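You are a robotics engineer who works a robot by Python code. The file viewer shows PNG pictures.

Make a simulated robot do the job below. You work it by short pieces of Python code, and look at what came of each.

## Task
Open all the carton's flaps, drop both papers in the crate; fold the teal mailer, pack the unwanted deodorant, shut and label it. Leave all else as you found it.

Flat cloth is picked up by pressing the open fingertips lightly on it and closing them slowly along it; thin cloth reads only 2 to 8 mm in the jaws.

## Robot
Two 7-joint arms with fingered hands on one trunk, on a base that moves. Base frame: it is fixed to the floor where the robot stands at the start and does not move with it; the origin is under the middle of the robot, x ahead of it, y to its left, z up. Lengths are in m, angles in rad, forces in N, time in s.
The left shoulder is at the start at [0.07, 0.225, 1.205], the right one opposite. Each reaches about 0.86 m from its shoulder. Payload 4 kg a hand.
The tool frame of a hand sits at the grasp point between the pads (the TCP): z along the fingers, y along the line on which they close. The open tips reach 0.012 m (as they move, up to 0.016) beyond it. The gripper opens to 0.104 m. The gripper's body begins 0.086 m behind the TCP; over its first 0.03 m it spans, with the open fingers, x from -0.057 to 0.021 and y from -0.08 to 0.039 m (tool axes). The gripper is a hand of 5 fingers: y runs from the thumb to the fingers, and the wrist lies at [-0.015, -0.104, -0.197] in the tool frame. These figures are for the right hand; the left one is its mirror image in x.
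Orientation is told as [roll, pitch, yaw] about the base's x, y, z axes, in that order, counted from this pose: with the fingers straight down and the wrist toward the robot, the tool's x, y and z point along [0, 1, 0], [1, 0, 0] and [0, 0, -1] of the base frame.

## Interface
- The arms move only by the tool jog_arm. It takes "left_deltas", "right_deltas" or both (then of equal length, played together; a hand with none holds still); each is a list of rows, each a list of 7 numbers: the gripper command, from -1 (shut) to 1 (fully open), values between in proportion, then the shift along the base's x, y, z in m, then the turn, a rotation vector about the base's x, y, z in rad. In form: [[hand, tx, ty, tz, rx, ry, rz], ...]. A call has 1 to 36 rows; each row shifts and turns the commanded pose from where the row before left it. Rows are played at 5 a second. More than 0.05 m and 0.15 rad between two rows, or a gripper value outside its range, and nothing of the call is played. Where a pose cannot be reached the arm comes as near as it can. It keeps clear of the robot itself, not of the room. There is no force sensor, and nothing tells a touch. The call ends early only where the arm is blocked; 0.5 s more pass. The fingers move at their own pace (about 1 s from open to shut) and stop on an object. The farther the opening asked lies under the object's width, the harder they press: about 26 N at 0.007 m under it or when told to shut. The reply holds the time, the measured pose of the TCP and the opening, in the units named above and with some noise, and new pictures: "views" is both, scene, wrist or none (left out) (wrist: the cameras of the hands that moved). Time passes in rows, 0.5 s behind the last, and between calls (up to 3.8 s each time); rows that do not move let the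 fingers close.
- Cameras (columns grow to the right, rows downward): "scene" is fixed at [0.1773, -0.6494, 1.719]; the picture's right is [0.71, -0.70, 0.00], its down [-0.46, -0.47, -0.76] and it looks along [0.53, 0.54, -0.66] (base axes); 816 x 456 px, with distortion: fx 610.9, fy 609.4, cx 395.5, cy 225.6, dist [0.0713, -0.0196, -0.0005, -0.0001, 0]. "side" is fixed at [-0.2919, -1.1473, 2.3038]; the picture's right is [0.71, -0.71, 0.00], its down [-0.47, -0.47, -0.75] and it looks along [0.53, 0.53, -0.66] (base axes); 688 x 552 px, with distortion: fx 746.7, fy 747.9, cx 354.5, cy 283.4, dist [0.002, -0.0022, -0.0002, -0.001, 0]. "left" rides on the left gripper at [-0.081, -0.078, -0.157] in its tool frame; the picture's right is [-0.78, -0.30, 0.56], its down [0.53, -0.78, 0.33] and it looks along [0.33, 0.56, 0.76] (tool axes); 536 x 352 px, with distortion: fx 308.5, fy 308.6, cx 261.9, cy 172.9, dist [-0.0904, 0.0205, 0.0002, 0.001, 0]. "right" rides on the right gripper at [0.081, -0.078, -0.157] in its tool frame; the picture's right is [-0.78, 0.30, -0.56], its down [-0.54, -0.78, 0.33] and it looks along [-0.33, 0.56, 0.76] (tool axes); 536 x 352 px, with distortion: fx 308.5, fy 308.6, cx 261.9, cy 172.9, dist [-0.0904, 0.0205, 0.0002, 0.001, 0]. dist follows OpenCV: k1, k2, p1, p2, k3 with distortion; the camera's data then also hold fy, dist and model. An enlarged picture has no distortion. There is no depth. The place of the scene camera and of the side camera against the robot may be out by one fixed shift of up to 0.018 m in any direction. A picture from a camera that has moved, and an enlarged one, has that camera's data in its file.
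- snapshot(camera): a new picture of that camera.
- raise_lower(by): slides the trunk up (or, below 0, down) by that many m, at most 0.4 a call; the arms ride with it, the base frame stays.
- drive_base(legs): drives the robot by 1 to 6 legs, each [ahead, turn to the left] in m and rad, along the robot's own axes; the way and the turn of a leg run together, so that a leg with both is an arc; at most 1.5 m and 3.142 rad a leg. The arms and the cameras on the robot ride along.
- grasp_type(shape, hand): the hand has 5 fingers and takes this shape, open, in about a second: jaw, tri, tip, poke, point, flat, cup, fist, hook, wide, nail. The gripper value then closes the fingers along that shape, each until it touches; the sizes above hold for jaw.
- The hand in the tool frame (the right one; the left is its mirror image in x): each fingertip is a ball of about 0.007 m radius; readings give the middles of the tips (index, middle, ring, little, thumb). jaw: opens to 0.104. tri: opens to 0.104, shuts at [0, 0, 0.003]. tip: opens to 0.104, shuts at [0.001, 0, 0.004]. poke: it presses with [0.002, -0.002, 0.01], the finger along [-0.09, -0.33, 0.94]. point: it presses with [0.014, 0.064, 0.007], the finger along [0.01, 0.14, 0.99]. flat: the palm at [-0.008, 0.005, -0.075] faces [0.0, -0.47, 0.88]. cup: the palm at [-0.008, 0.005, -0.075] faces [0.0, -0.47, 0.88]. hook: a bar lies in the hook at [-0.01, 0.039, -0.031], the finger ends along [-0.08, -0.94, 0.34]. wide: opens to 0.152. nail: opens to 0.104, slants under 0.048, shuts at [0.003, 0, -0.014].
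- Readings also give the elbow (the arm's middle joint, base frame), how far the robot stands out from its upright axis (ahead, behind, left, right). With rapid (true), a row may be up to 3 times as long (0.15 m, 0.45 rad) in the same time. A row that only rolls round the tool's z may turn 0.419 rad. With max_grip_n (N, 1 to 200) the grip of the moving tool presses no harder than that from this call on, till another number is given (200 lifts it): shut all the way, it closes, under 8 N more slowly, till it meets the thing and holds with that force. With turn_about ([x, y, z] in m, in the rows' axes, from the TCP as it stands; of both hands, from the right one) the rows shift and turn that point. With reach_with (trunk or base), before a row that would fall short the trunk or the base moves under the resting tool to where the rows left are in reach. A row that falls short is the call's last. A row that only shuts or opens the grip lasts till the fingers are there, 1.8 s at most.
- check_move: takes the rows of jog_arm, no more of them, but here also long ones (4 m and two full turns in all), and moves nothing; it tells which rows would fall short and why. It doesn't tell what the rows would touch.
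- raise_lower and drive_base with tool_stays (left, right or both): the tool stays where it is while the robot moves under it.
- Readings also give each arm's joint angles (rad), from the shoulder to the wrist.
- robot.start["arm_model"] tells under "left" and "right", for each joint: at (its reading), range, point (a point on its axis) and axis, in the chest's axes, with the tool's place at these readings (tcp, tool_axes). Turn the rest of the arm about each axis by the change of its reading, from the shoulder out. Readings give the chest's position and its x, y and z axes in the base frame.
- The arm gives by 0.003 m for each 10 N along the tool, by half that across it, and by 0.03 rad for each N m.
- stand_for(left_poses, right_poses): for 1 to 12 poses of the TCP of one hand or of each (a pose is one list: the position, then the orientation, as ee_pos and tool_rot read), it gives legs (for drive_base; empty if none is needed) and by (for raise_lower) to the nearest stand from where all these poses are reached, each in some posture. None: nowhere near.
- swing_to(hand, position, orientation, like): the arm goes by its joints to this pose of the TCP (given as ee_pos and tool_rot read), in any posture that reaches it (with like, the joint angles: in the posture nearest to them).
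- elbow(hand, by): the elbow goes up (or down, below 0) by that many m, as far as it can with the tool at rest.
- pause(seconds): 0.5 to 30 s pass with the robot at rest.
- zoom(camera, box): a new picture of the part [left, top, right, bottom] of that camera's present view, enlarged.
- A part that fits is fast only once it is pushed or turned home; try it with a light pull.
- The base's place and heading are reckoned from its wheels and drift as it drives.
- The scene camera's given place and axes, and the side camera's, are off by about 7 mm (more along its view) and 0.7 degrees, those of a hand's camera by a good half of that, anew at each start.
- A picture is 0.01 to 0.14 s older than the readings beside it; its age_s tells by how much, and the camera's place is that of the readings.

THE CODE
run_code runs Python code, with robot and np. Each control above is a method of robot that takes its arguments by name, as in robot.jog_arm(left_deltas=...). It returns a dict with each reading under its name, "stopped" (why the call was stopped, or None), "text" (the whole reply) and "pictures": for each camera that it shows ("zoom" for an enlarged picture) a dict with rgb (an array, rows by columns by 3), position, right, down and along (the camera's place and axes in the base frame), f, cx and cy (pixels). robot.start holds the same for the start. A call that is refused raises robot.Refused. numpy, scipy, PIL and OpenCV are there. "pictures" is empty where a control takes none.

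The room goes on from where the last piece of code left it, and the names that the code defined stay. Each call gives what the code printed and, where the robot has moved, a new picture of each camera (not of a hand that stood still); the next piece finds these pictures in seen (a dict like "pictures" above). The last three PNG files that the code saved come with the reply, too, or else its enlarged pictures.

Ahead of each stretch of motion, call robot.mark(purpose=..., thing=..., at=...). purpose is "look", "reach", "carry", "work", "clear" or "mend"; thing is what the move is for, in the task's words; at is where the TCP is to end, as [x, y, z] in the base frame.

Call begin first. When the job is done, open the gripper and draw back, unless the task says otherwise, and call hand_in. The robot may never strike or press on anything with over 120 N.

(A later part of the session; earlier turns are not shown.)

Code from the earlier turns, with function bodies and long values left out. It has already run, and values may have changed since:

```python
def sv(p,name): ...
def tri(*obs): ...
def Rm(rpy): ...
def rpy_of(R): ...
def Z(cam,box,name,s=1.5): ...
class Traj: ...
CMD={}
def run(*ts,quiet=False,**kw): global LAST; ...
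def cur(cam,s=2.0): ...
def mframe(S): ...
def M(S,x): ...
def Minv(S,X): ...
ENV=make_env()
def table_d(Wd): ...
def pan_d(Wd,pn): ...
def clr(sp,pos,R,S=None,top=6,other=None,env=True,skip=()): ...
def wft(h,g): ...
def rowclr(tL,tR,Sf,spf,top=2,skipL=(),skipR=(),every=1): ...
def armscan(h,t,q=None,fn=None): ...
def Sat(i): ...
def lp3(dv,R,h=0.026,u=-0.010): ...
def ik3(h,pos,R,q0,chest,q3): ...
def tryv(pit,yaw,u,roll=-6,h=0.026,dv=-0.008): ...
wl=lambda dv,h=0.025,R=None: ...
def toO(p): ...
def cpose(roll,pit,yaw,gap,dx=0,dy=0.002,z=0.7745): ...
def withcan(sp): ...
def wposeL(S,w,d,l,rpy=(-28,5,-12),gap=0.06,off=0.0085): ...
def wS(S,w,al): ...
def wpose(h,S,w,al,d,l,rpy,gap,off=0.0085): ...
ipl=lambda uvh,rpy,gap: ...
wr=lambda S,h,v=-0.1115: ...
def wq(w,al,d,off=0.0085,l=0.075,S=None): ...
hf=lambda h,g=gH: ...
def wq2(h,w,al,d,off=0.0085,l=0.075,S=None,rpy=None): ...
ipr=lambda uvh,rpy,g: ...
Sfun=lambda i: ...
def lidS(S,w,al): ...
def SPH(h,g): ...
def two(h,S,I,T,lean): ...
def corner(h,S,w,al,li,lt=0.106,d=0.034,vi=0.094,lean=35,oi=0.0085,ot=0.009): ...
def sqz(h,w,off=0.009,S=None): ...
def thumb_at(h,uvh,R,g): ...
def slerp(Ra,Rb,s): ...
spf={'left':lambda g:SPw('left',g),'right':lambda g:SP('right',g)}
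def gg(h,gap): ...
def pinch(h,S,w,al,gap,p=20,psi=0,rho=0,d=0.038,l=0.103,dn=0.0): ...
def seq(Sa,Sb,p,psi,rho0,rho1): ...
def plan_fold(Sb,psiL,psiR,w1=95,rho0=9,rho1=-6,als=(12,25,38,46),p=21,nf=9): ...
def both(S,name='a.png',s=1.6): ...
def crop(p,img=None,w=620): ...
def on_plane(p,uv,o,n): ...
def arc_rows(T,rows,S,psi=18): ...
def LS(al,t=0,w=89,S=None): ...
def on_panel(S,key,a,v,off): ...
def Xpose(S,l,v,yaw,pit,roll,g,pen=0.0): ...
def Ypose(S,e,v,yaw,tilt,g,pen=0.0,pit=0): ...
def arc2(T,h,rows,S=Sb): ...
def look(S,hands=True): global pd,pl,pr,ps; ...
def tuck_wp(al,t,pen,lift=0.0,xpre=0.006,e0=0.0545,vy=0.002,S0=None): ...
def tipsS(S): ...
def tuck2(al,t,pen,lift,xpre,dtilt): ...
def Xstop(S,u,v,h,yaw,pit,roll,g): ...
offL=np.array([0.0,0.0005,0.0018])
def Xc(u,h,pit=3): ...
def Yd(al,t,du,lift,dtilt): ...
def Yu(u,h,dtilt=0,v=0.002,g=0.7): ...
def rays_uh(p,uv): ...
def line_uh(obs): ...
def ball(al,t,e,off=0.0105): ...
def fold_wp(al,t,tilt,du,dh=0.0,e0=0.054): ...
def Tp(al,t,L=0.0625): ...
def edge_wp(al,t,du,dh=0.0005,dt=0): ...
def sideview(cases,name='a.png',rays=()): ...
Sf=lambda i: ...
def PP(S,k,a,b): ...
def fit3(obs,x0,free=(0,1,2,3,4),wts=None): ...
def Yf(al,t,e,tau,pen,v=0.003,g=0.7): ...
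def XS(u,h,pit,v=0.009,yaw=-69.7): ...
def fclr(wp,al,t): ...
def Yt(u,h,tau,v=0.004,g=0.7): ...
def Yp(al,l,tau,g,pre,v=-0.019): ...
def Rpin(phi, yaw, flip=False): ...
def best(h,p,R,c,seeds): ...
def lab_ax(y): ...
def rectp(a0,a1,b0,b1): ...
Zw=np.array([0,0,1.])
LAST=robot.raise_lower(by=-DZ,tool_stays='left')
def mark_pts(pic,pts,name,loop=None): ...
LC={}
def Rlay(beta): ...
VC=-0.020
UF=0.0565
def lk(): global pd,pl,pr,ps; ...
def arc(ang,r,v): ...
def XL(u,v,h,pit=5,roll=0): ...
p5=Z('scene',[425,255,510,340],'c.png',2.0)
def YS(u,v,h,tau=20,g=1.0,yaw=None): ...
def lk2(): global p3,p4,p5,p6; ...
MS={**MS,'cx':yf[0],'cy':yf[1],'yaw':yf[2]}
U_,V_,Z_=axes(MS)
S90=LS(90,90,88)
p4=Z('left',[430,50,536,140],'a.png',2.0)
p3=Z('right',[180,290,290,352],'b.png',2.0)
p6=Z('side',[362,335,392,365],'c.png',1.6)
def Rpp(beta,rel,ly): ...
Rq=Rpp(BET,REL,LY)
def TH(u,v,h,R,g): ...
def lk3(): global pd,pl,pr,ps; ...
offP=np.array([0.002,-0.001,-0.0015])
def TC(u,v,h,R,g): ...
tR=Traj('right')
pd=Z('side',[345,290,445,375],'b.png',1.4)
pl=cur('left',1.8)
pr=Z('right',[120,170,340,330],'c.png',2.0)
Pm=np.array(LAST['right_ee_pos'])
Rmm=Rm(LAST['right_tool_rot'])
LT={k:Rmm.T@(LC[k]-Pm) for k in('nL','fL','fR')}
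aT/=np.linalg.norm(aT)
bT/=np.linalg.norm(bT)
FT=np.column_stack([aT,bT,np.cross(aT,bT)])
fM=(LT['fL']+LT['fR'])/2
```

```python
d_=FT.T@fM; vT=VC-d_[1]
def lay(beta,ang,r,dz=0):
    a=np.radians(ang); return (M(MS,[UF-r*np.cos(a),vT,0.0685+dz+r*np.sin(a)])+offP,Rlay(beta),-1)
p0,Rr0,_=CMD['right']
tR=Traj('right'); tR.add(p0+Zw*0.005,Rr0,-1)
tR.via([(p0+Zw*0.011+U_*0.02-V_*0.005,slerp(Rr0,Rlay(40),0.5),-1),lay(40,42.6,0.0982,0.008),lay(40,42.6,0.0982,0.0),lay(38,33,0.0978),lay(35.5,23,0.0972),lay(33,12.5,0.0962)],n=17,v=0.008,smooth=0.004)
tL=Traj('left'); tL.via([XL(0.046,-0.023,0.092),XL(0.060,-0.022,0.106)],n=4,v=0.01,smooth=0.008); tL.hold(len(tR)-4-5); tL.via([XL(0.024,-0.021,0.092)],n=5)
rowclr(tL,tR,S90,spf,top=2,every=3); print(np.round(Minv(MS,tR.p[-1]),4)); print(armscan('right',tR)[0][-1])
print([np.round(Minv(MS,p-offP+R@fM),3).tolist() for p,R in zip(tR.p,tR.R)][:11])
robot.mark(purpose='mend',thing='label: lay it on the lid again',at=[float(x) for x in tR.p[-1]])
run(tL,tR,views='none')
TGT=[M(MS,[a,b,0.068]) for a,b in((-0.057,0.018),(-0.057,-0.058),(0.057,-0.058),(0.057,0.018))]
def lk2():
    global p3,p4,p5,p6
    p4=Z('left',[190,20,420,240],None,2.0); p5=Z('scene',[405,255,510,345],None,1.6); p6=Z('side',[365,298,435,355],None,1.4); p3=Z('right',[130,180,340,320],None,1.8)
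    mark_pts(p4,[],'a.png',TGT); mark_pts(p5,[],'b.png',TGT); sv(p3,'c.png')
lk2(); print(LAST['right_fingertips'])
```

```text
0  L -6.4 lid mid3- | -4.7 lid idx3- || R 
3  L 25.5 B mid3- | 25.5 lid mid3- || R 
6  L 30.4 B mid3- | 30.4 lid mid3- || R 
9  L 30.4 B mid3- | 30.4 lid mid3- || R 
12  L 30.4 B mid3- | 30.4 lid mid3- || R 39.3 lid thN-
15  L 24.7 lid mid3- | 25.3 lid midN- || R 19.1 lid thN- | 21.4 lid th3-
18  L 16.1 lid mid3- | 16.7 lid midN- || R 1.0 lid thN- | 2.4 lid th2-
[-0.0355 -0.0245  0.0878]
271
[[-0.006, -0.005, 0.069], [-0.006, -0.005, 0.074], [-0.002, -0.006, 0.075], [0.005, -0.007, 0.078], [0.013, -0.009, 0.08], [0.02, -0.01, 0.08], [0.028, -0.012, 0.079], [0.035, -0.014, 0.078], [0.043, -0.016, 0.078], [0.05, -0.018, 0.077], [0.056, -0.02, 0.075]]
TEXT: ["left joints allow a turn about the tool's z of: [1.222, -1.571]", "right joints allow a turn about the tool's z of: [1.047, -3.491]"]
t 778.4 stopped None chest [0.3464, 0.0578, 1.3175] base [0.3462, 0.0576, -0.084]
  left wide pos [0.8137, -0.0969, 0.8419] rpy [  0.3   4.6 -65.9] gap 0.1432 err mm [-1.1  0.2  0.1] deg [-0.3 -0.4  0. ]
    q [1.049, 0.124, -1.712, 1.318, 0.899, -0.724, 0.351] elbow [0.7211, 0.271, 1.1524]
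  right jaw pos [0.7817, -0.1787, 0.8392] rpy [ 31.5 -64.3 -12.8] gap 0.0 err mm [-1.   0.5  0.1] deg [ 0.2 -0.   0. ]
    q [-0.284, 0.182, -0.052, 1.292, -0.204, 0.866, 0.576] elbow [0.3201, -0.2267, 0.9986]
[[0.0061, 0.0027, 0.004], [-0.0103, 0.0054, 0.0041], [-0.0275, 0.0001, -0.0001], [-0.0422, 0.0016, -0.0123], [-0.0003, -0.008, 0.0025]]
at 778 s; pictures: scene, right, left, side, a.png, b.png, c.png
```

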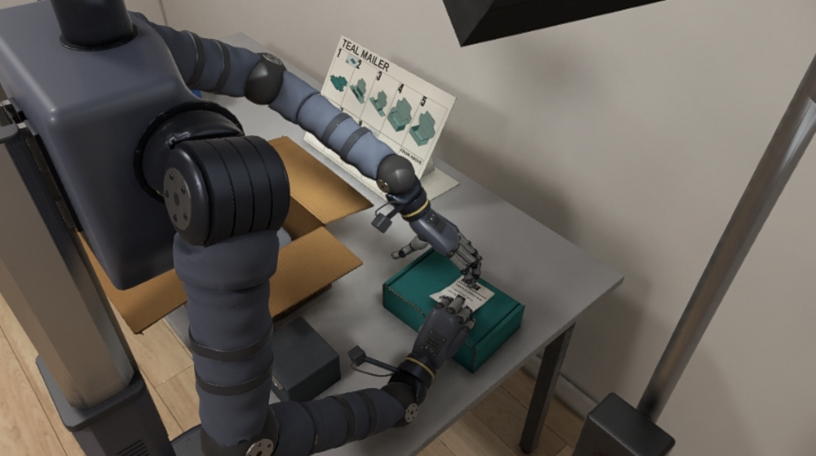

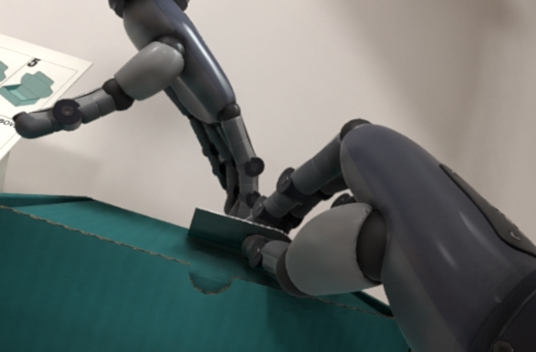

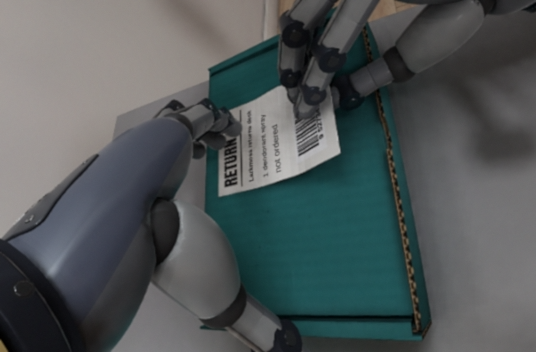

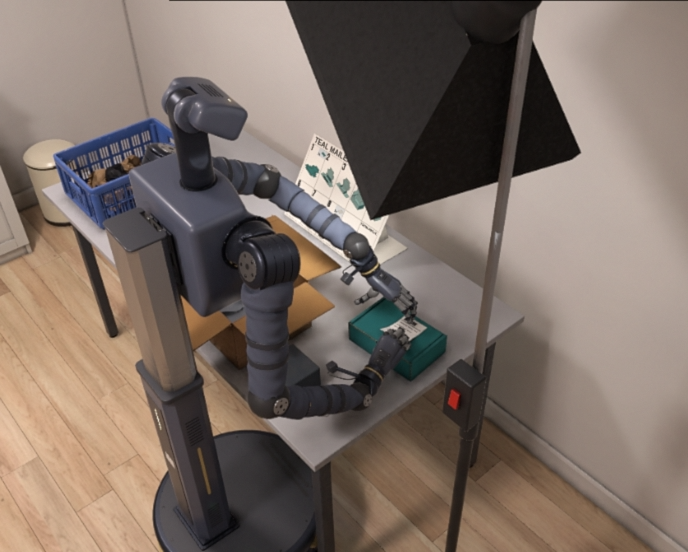

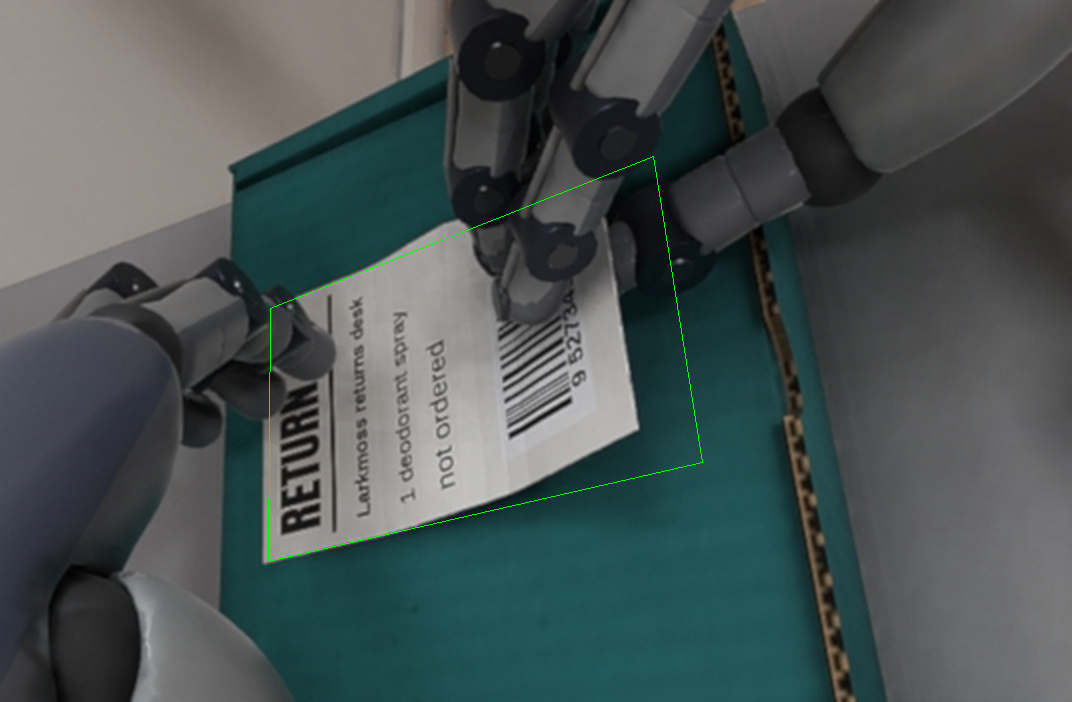

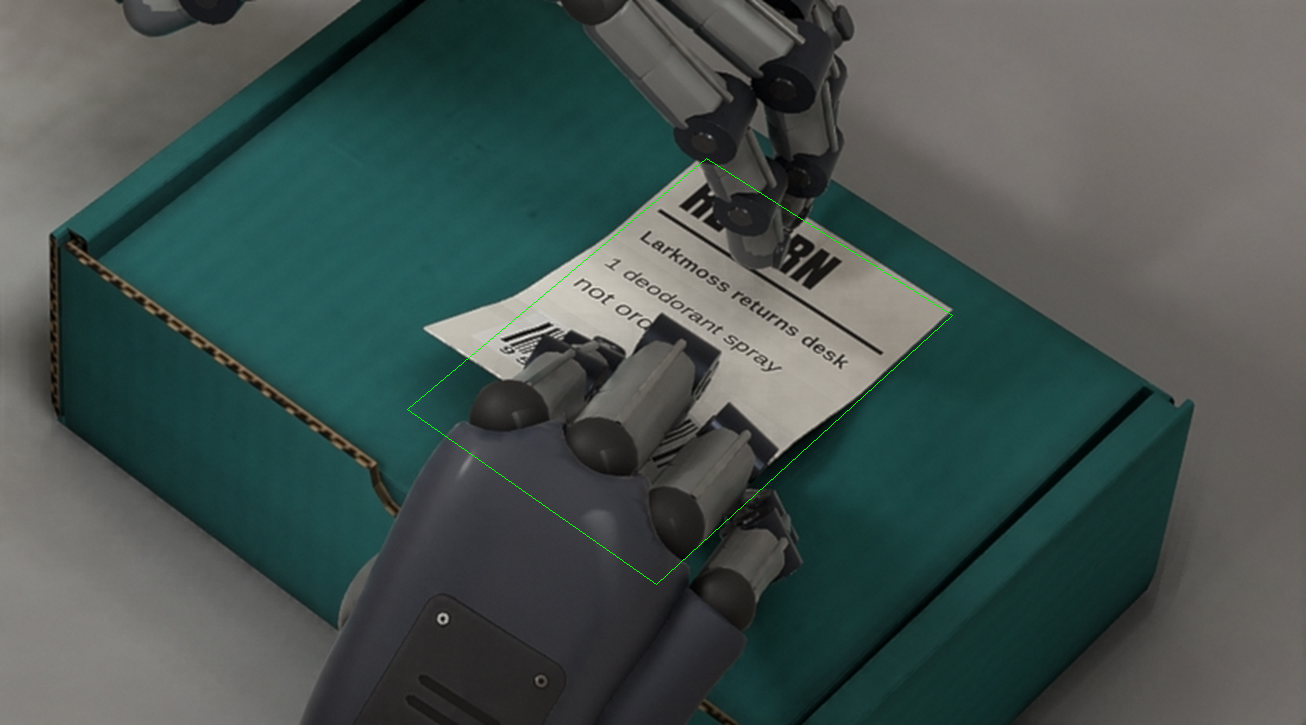

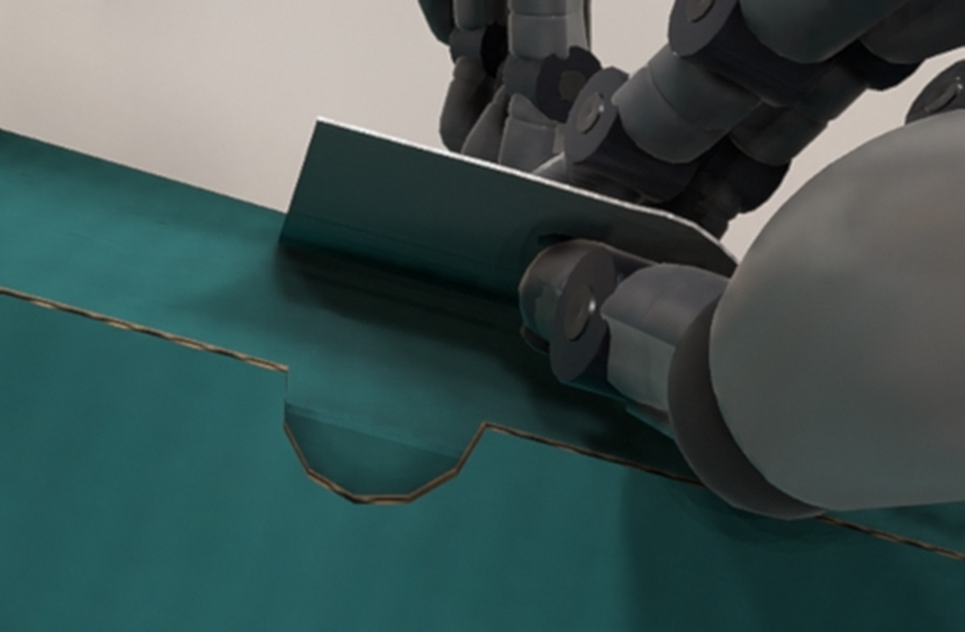

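```python
tL=Traj('left'); tL.via([XL(0.026,-0.0205,0.069)],n=5)
p0,Rr0,_=CMD['right']; yv=Rr0[:,1]
tR=Traj('right'); tR.hold(5)
tR.add(p0+yv*0.005,Rr0,-1); tR.add(p0+yv*0.0105,Rr0,-0.8); tR.add(p0+yv*0.016,Rr0,-0.6); tR.add(p0+yv*0.018,Rr0,-0.4); tR.add(p0+yv*0.0185,Rr0,-0.35)
rowclr(tL,tR,S90,spf,top=2,every=2,skipL=('lid',))
robot.mark(purpose='work',thing='label: press it onto the lid and open the pinch',at=[float(x) for x in tL.p[-1]])
run(tL,tR,views='none',max_grip_n=26); lk2(); print(LAST['right_fingertips'])
Pm=np.array(LAST['right_ee_pos']); Rmm=Rm(LAST['right_tool_rot']); print([np.round(Minv(MS,Pm+Rmm@np.array(f)),4).tolist() for f in LAST['right_fingertips']])
Pl=np.array(LAST['left_ee_pos']); Rll=Rm(LAST['left_tool_rot']); print([np.round(Minv(MS,Pl+Rll@np.array(f)),4).tolist() for f in LAST['left_fingertips']])
```

```text
0  L 23.9 B ringN+ | 24.7 B ring3+ || R 1.0 lid thN- | 2.4 lid th2-
2  L 15.7 B ringN+ | 16.9 B ring3+ || R 1.0 lid thN- | 2.4 lid th2-
4  L 7.5 B ringN+ | 8.6 B ring3+ || R 1.0 lid thN- | 2.4 lid th2-
6  L 6.7 B ringN+ | 7.4 B ring3+ || R 5.5 lid thN- | 6.9 lid th2-
8  L 6.7 B ringN+ | 7.4 B ring3+ || R 6.0 lid thN- | 7.9 lid th2-
10  L 6.7 B ringN+ | 7.4 B ring3+ || R 2.2 lid thN- | 4.6 lid th3-
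TEXT: ["left joints allow a turn about the tool's z of: [1.047, -1.396]", "right joints allow a turn about the tool's z of: [0.873, -3.491]"]
t 781.3 stopped None chest [0.3454, 0.0582, 1.3174] base [0.3462, 0.0576, -0.084]
  left wide pos [0.8161, -0.0988, 0.8227] rpy [  0.6   3.4 -66. ] gap 0.1441 err mm [-0.7 -2.3  3.9] deg [-1.2 -1.2 -0.1]
    q [1.023, 0.11, -1.737, 1.255, 0.887, -0.649, 0.335] elbow [0.7172, 0.2705, 1.1406]
  right jaw pos [0.7876, -0.179, 0.858] rpy [ 31.3 -64.3 -12.6] gap 0.0426 err mm [-2.9  1.9  2.2] deg [ 0.1 -0.1  0.1]
    q [-0.29, 0.192, -0.054, 1.36, -0.202, 0.808, 0.59] elbow [0.3218, -0.2271, 1.002]
[[0.0063, 0.0242, 0.0036], [-0.0115, 0.0237, 0.0039], [-0.0282, 0.0238, 0.0003], [-0.0416, 0.0271, -0.0118], [-0.0012, -0.0351, 0.002]]
[[-0.0187, -0.0204, 0.1286], [-0.0147, -0.0372, 0.124], [-0.0142, -0.0541, 0.1217], [-0.0206, -0.0707, 0.1261], [-0.0432, -0.0211, 0.0741]]
[[0.0243, -0.0218, 0.0776], [0.0415, -0.0168, 0.0767], [0.0566, -0.0111, 0.0803], [0.0714, -0.0023, 0.1031], [-0.0261, 0.128, 0.087]]
at 782 s; pictures: scene, right, left, side, a.png, b.png, c.png
```

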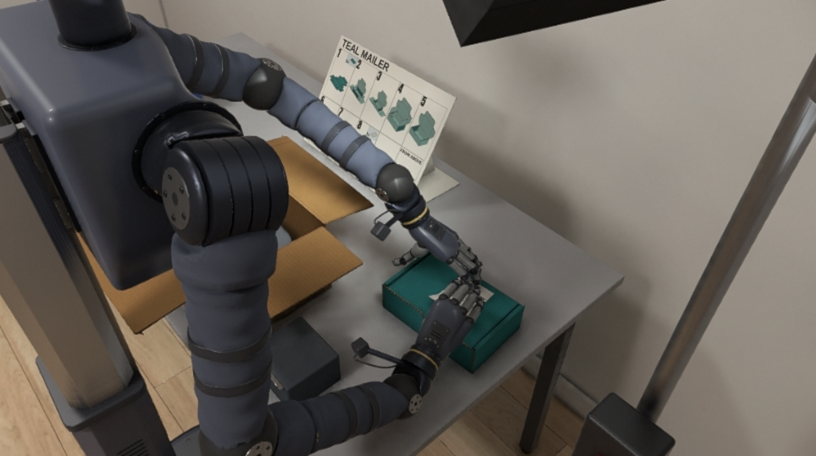

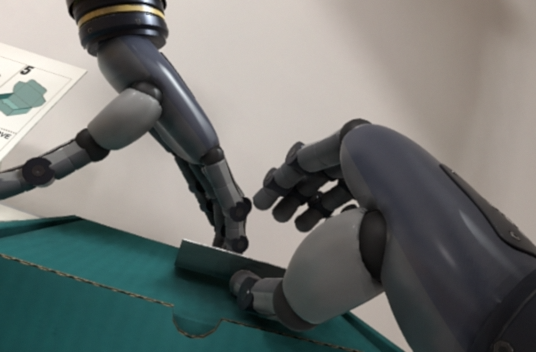

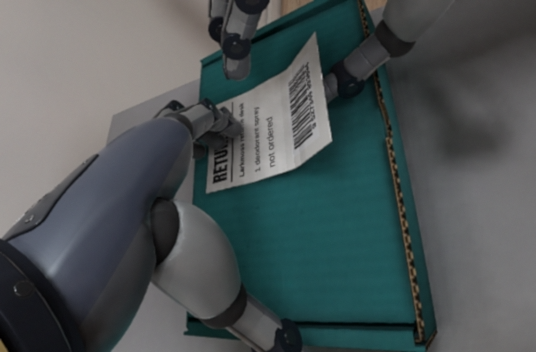

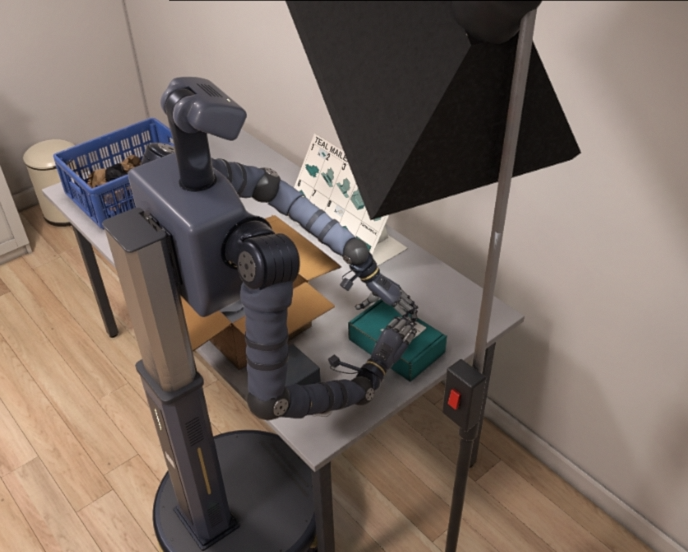

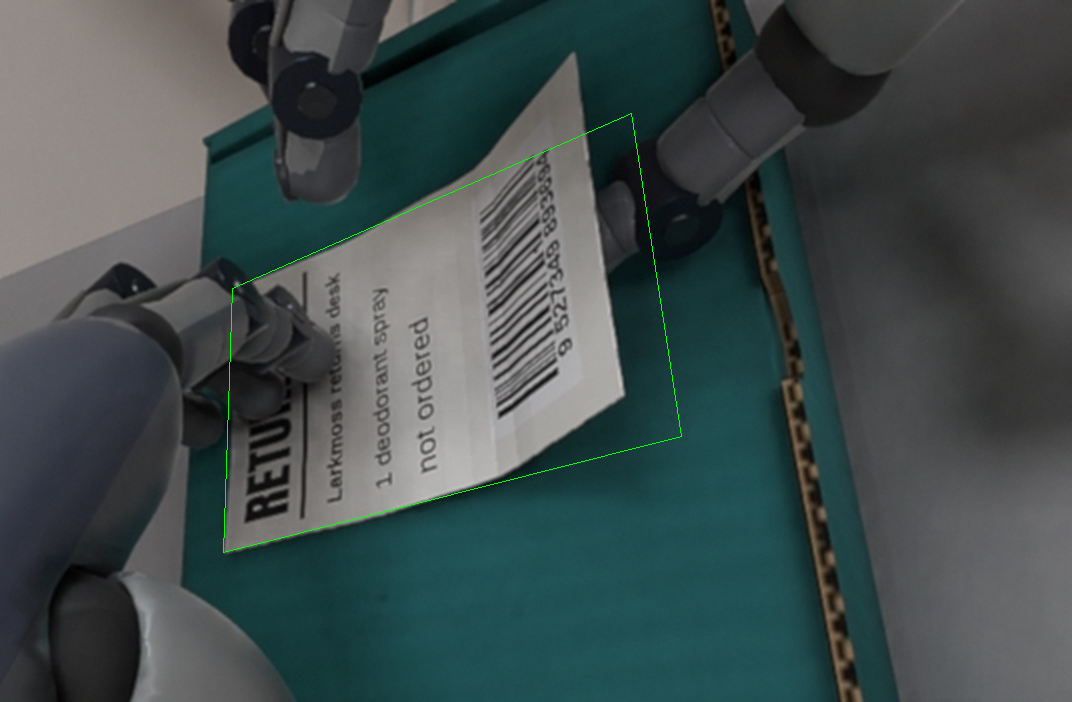

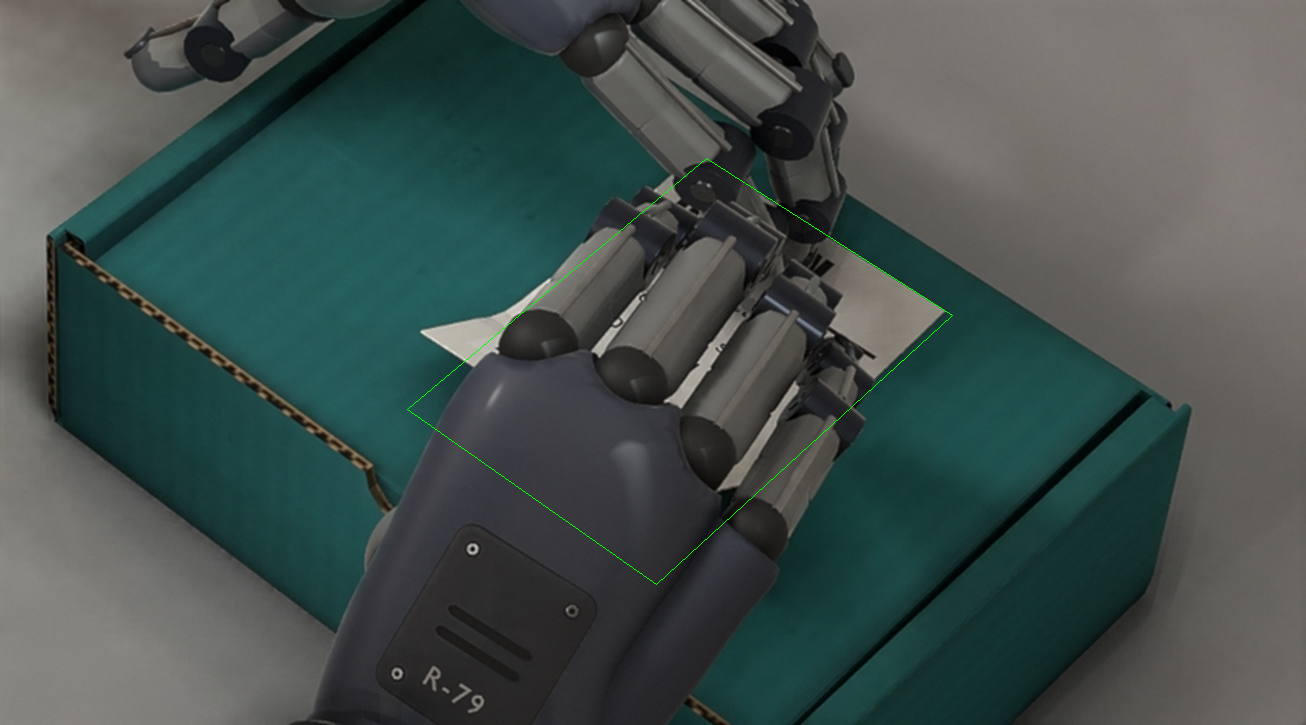

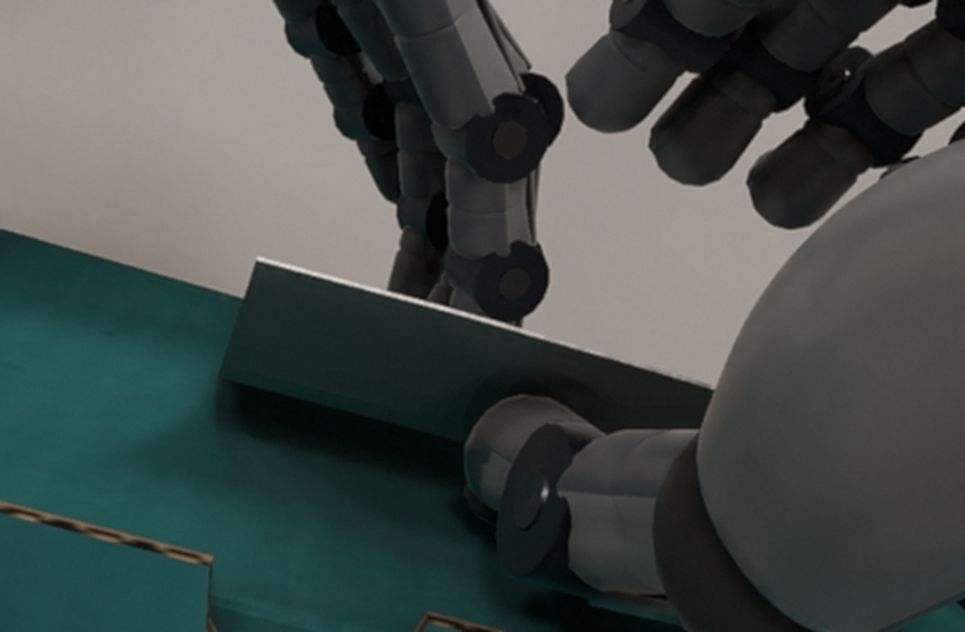

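```python
p0,Rr0,g0=CMD['right']
tR=Traj('right'); tR.via([(p0-U_*0.012+Zw*0.003,Rr0,g0),(p0-U_*0.030+Zw*0.006,Rr0,g0)],n=6,v=0.006,smooth=0.004)
robot.mark(purpose='clear',thing='label: draw the thumb out from under it',at=[float(x) for x in tR.p[-1]])
run(tR,views='none'); lk2(); print(LAST['right_fingertips'])
Pm=np.array(LAST['right_ee_pos']); Rmm=Rm(LAST['right_tool_rot']); print([np.round(Minv(MS,Pm+Rmm@np.array(f)),4).tolist() for f in LAST['right_fingertips']])
```

```text
TEXT: ["right joints allow a turn about the tool's z of: [0.873, -3.491]"]
t 783.2 stopped None chest [0.3457, 0.0583, 1.3174] base [0.3462, 0.0576, -0.084]
  right jaw pos [0.7598, -0.181, 0.864] rpy [ 31.2 -64.3 -12.8] gap 0.033 err mm [-0.8  1.5  2.2] deg [ 0.1 -0.1 -0.2]
    q [-0.379, 0.202, -0.038, 1.436, -0.194, 0.819, 0.585] elbow [0.2912, -0.2287, 1.0065]
[[0.0063, 0.0242, 0.0036], [-0.0115, 0.0237, 0.0039], [-0.0282, 0.0238, 0.0003], [-0.0416, 0.0271, -0.0118], [-0.0005, -0.025, 0.0039]]
[[-0.0465, -0.021, 0.1346], [-0.0427, -0.0377, 0.13], [-0.0422, -0.0547, 0.1277], [-0.0487, -0.0713, 0.1322], [-0.0653, -0.0215, 0.0886]]
at 783 s; pictures: scene, right, side, a.png, b.png, c.png
```

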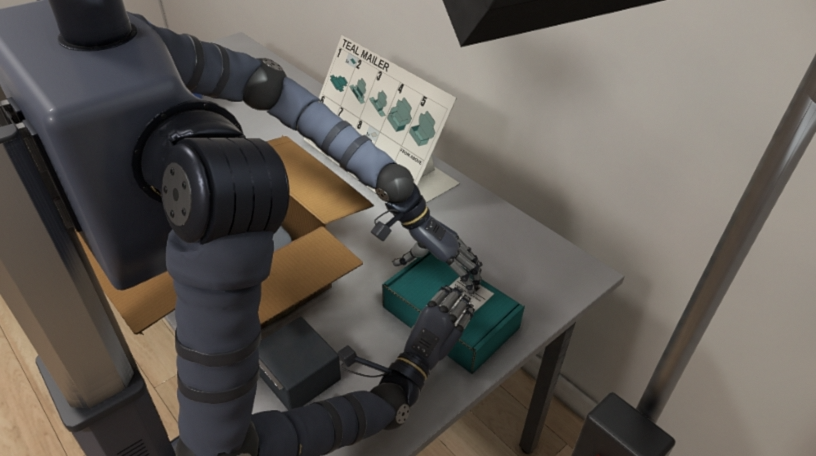

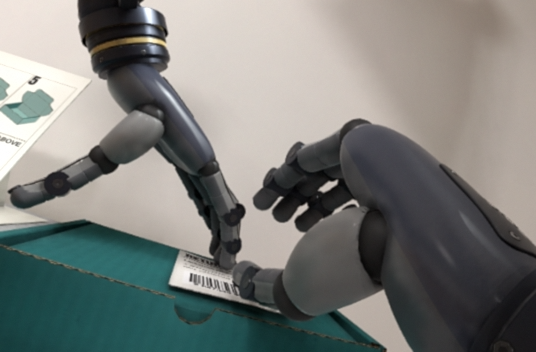

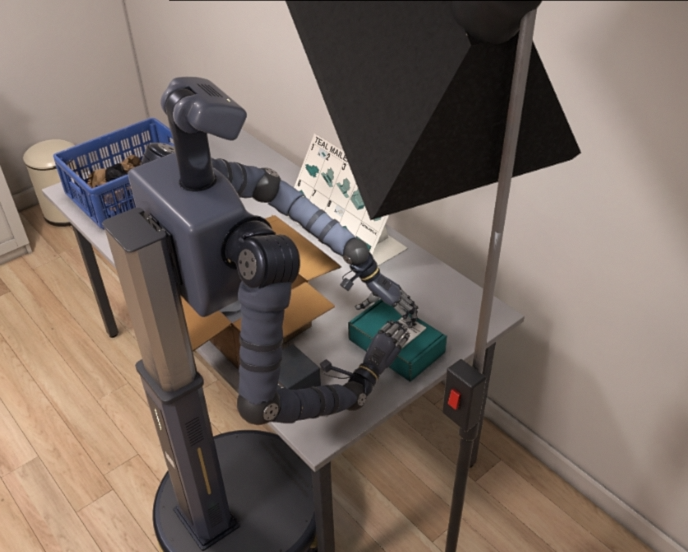

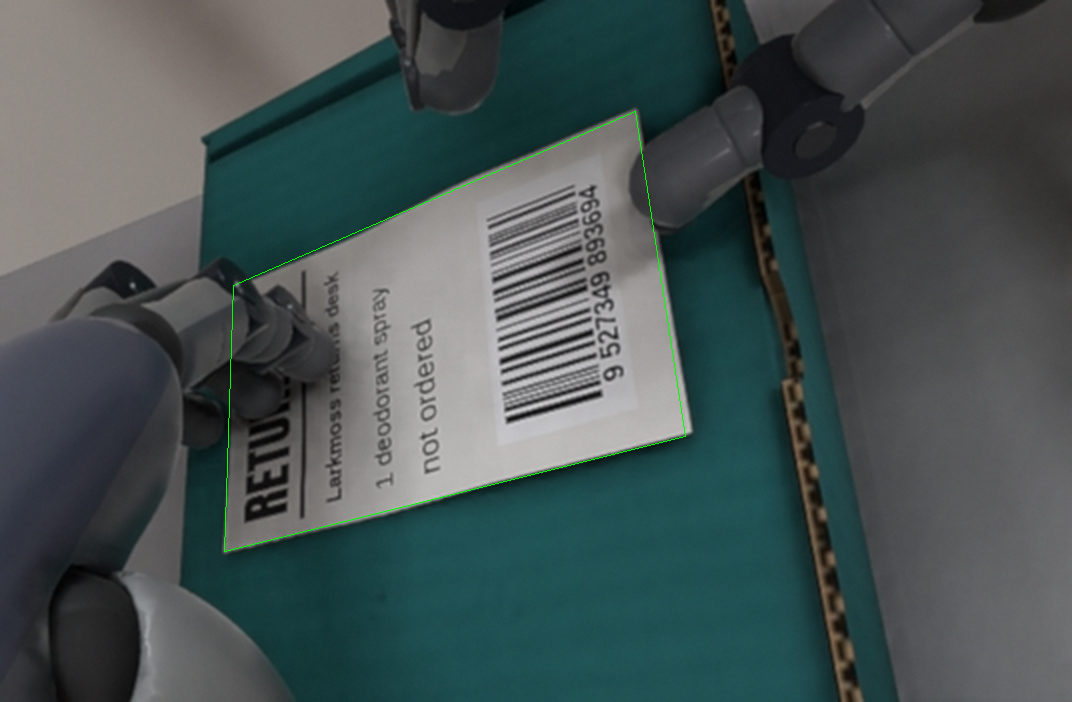

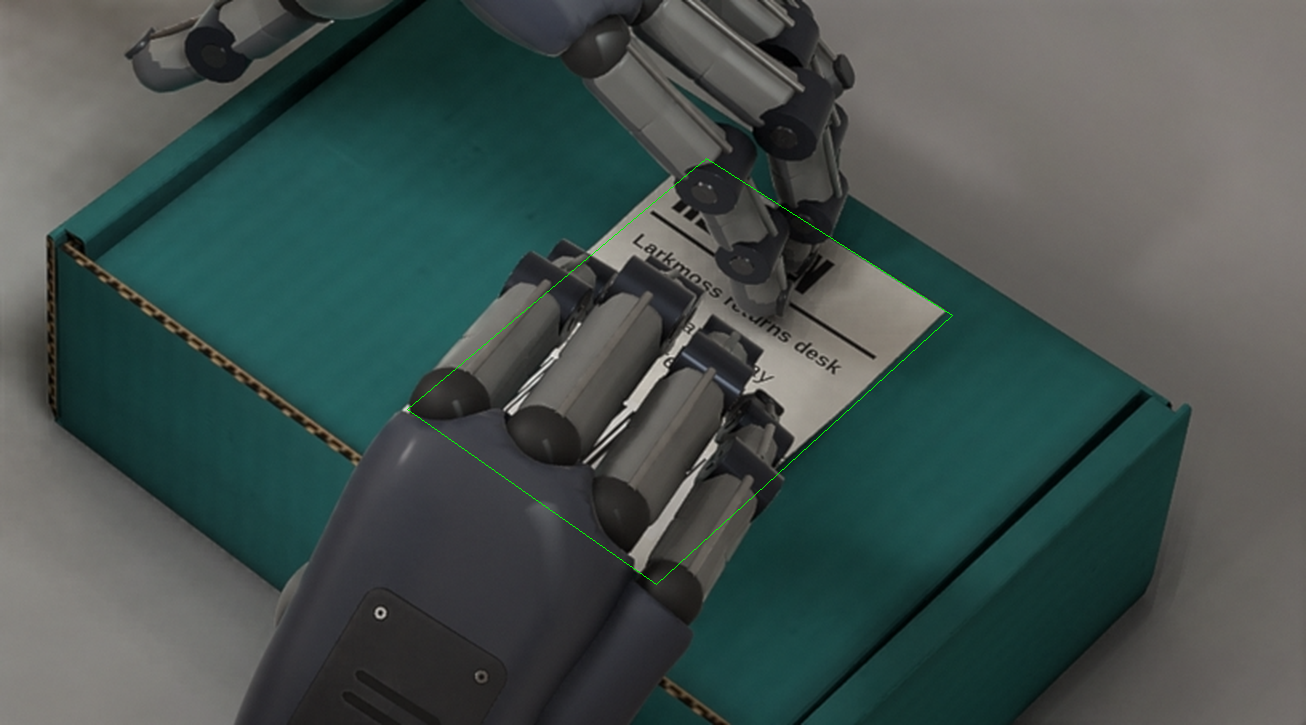

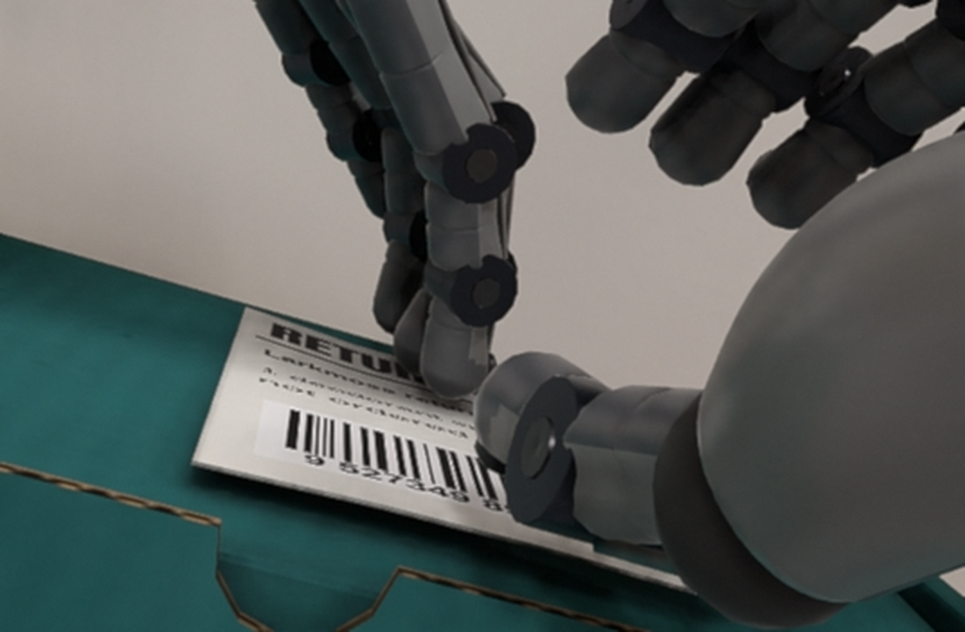

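```python
p0,Rr0,g0=CMD['right']; Rrest=Rpin(42,18); Prest=np.array([0.60,-0.225,0.985])
tR=Traj('right'); tR.via([(p0-U_*0.03+Zw*0.03-V_*0.005,slerp(Rr0,Rrest,0.2),g0),(np.array([0.67,-0.21,0.95]),slerp(Rr0,Rrest,0.65),g0),(Prest,Rrest,g0)],v=0.028,w=0.1,smooth=0.02)
for i in range(4,len(tR.g)): tR.g[i]=1.0
HP=0.0685; HU=0.0835; RO=-3.5
def press(t,u,v,first=False):
    here=Minv(MS,t.p[-1]-offL+t.R[-1]@np.array(wft('left',0.9))[0])
    t.via([XL(here[0]+(u-here[0])*0.08,here[1]+(v-here[1])*0.08,HU,5,RO),XL((here[0]+u)/2,(here[1]+v)/2,HU+0.003,5,RO),XL(u,v,HU-0.002,5,RO),XL(u,v,HP,5,RO)],n=6 if np.hypot(u-here[0],v-here[1])<0.04 else 7,v=0.008,smooth=0.002); t.hold(2)
tL=Traj('left'); tL.via([XL(0.026,-0.0205,HP,5,RO)],n=2)
for u,v in((0.022,0.004),(-0.035,0.004),(-0.035,-0.021),(-0.035,-0.046),(0.022,-0.046)): press(tL,u,v)
print(len(tL),len(tR)); rowclr(tL,tR,S90,spf,top=2,every=4,skipL=('lid',)); print(min(armscan('left',tL)[0]),armscan('right',tR))
print(robot.check_move(right_deltas=tR.rows())['text'][:40])
print([np.round(Minv(MS,p-offL+R@np.array(wft('left',0.9))[0]),3).tolist() for p,R in zip(tL.p,tL.R)][:20])
```

```text
44 9
0  L 6.7 B ringN+ | 7.4 B ring3+ || R 8.2 lid thN- | 10.6 lid th3-
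4  L 17.7 B ringN+ | 18.6 B ring3+ || R 
8  L 10.8 B ringN+ | 11.8 B ring3+ || R 
12  L 26.9 B ringN+ | 28.3 B ring3+ || R 
16  L 26.5 flapR th1+ | 29.4 tuck idx3+ || R 
20  L 26.6 flapR th1+ | 29.3 tuck idx3+ || R 
24  L 18.2 L th3- | 19.8 F th3- || R 
28  L 18.5 L th3- | 20.0 F th3- || R 
32  L 14.4 F th3- | 16.8 tuck th3- || R 
36  L 15.2 F th3- | 17.3 tuck th3- || R 
40  L 19.2 L1 th3- | 19.2 L2 th3- || R 
44  L 5.2 wL th3- | 5.4 L1 th3- || R 
68 ([269, 267, 263, 259, 247, 233, 226, 224, 226, 228], array([-1.1298,  0.3765,  0.3199,  2.2608, -0.4802,  0.4778,  0.8731]))
every row is in reach
right fingertips a
[[0.026, -0.021, 0.069], [0.026, -0.021, 0.069], [0.026, -0.021, 0.069], [0.026, -0.02, 0.074], [0.025, -0.017, 0.084], [0.024, -0.008, 0.086], [0.022, 0.002, 0.082], [0.022, 0.004, 0.073], [0.022, 0.004, 0.069], [0.022, 0.004, 0.069], [0.022, 0.004, 0.069], [0.02, 0.004, 0.076], [0.012, 0.004, 0.084], [-0.001, 0.004, 0.086], [-0.015, 0.004, 0.085], [-0.028, 0.004, 0.083], [-0.035, 0.004, 0.075], [-0.035, 0.004, 0.069], [-0.035, 0.004, 0.069], [-0.035, 0.004, 0.069]]
at 783 s; pictures: scene, side
```

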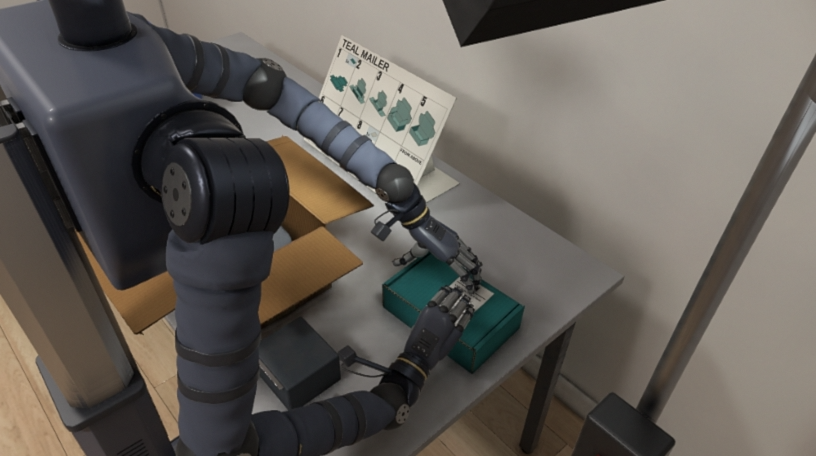

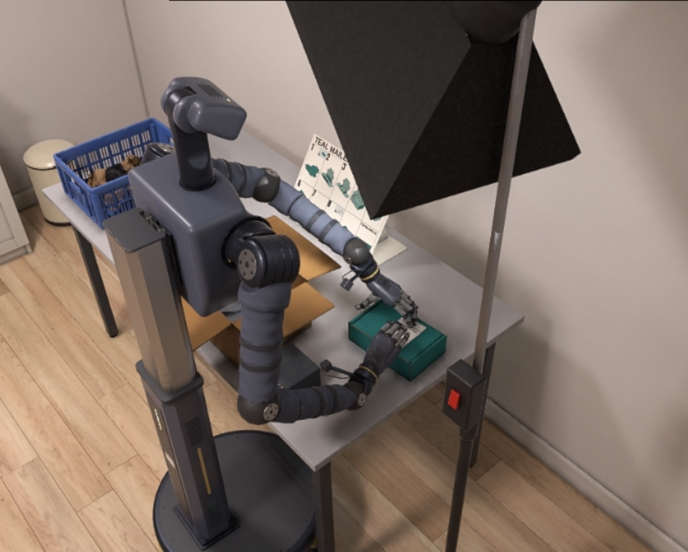

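```python
Rrest=Rpin(35,22); Prest=np.array([0.655,-0.245,0.965])
tR=Traj('right'); tR.via([(p0-U_*0.028+Zw*0.03-V_*0.008,slerp(Rr0,Rrest,0.3),g0),(Prest,Rrest,g0)],v=0.024,w=0.1,smooth=0.02)
for i in range(4,len(tR.g)): tR.g[i]=1.0
PIT=8
def press(t,u,v):
    a=Minv(MS,t.p[-1]-offL+t.R[-1]@np.array(wft('left',0.9))[0]); hp=HP if u>0 else HP-0.0015
    t.add(*XL(a[0],a[1],0.077,PIT,RO)); t.add(*XL(a[0]+(u-a[0])*0.05,a[1]+(v-a[1])*0.05,0.085,PIT,RO))
    for f in ((0.55,) if np.hypot(u-a[0],v-a[1])<0.04 else (0.35,0.7)): t.add(*XL(a[0]+(u-a[0])*f,a[1]+(v-a[1])*f,0.088,PIT,RO))
    t.add(*XL(a[0]+(u-a[0])*0.98,a[1]+(v-a[1])*0.98,0.084,PIT,RO)); t.add(*XL(u,v,0.075,PIT,RO)); t.add(*XL(u,v,hp,PIT,RO)); t.hold(2)
tL=Traj('left'); tL.via([XL(0.026,-0.0205,HP,5.5,RO)],n=2)
for u,v in((0.022,0.005),(-0.035,0.005),(-0.035,-0.020),(-0.035,-0.045),(0.022,-0.045)): press(tL,u,v)
print(len(tL),len(tR)); rowclr(tL,tR,S90,spf,top=1,every=4,skipL=('lid',)); print(min(armscan('left',tL)[0]),armscan('right',tR)[1].round(2))
robot.mark(purpose='work',thing='label: press it down all over',at=[float(x) for x in tL.p[-1]])
run(tL,tR,views='none')
Pl=np.array(LAST['left_ee_pos']); Rll=Rm(LAST['left_tool_rot']); print([np.round(Minv(MS,Pl+Rll@np.array(f)),4).tolist() for f in LAST['left_fingertips']])
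p5=Z('scene',[380,245,535,380],None,1.6); mark_pts(p5,[],'a.png',TGT); p4=Z('left',[150,80,420,330],'b.png',2.0); p3=cur('right',2.0); sv(p3,'c.png')
```

```text
44 8
0  L 6.7 B ringN+ || R 8.2 lid thN-
4  L 18.4 B ringN+ || R 
8  L 10.8 B ringN+ || R 
12  L 22.0 B ringN+ || R 
16  L 27.0 flapR th1- || R 
20  L 27.1 flapR th1- || R 
24  L 26.0 L th3- || R 
28  L 27.6 L th3- || R 
32  L 23.1 F th3- || R 
36  L 24.9 F th3- || R 
40  L 20.2 B ringN+ || R 
44  L 10.8 B ringN+ || R 
76 [-0.9   0.55  0.21  2.03 -0.22  0.58  0.69]
TEXT: ["left joints allow a turn about the tool's z of: [1.222, -1.047]", "right joints allow a turn about the tool's z of: [1.396, -3.142]"]
TEXT: ["left joints allow a turn about the tool's z of: [0.873, -1.047]", "right joints allow a turn about the tool's z of: [1.396, -3.142]"]
t 792.8 stopped None chest [0.3451, 0.0582, 1.316] base [0.3461, 0.0576, -0.084]
  left wide pos [0.8154, -0.1231, 0.825] rpy [  3.7   5.3 -65.7] gap 0.1443 err mm [ 1.3 -2.   4. ] deg [-1.2 -0.9 -0.2]
    q [1.025, 0.016, -1.738, 1.192, 0.833, -0.721, 0.375] elbow [0.7128, 0.2402, 1.1405]
  right jaw pos [0.653, -0.2432, 0.968] rpy [ -0.2 -55.3  21.9] gap 0.0957 err mm [-2.   1.8  3. ] deg [-0.  -0.3 -0.2]
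    q [-0.909, 0.548, 0.211, 2.046, -0.204, 0.571, 0.679] elbow [0.1742, -0.3313, 1.1281]
[[0.0222, -0.0462, 0.077], [0.0387, -0.0412, 0.077], [0.0544, -0.0356, 0.0814], [0.0683, -0.0279, 0.1051], [-0.0289, 0.1029, 0.0919]]
at 795 s; pictures: scene, right, left, side, a.png, b.png, c.png
```

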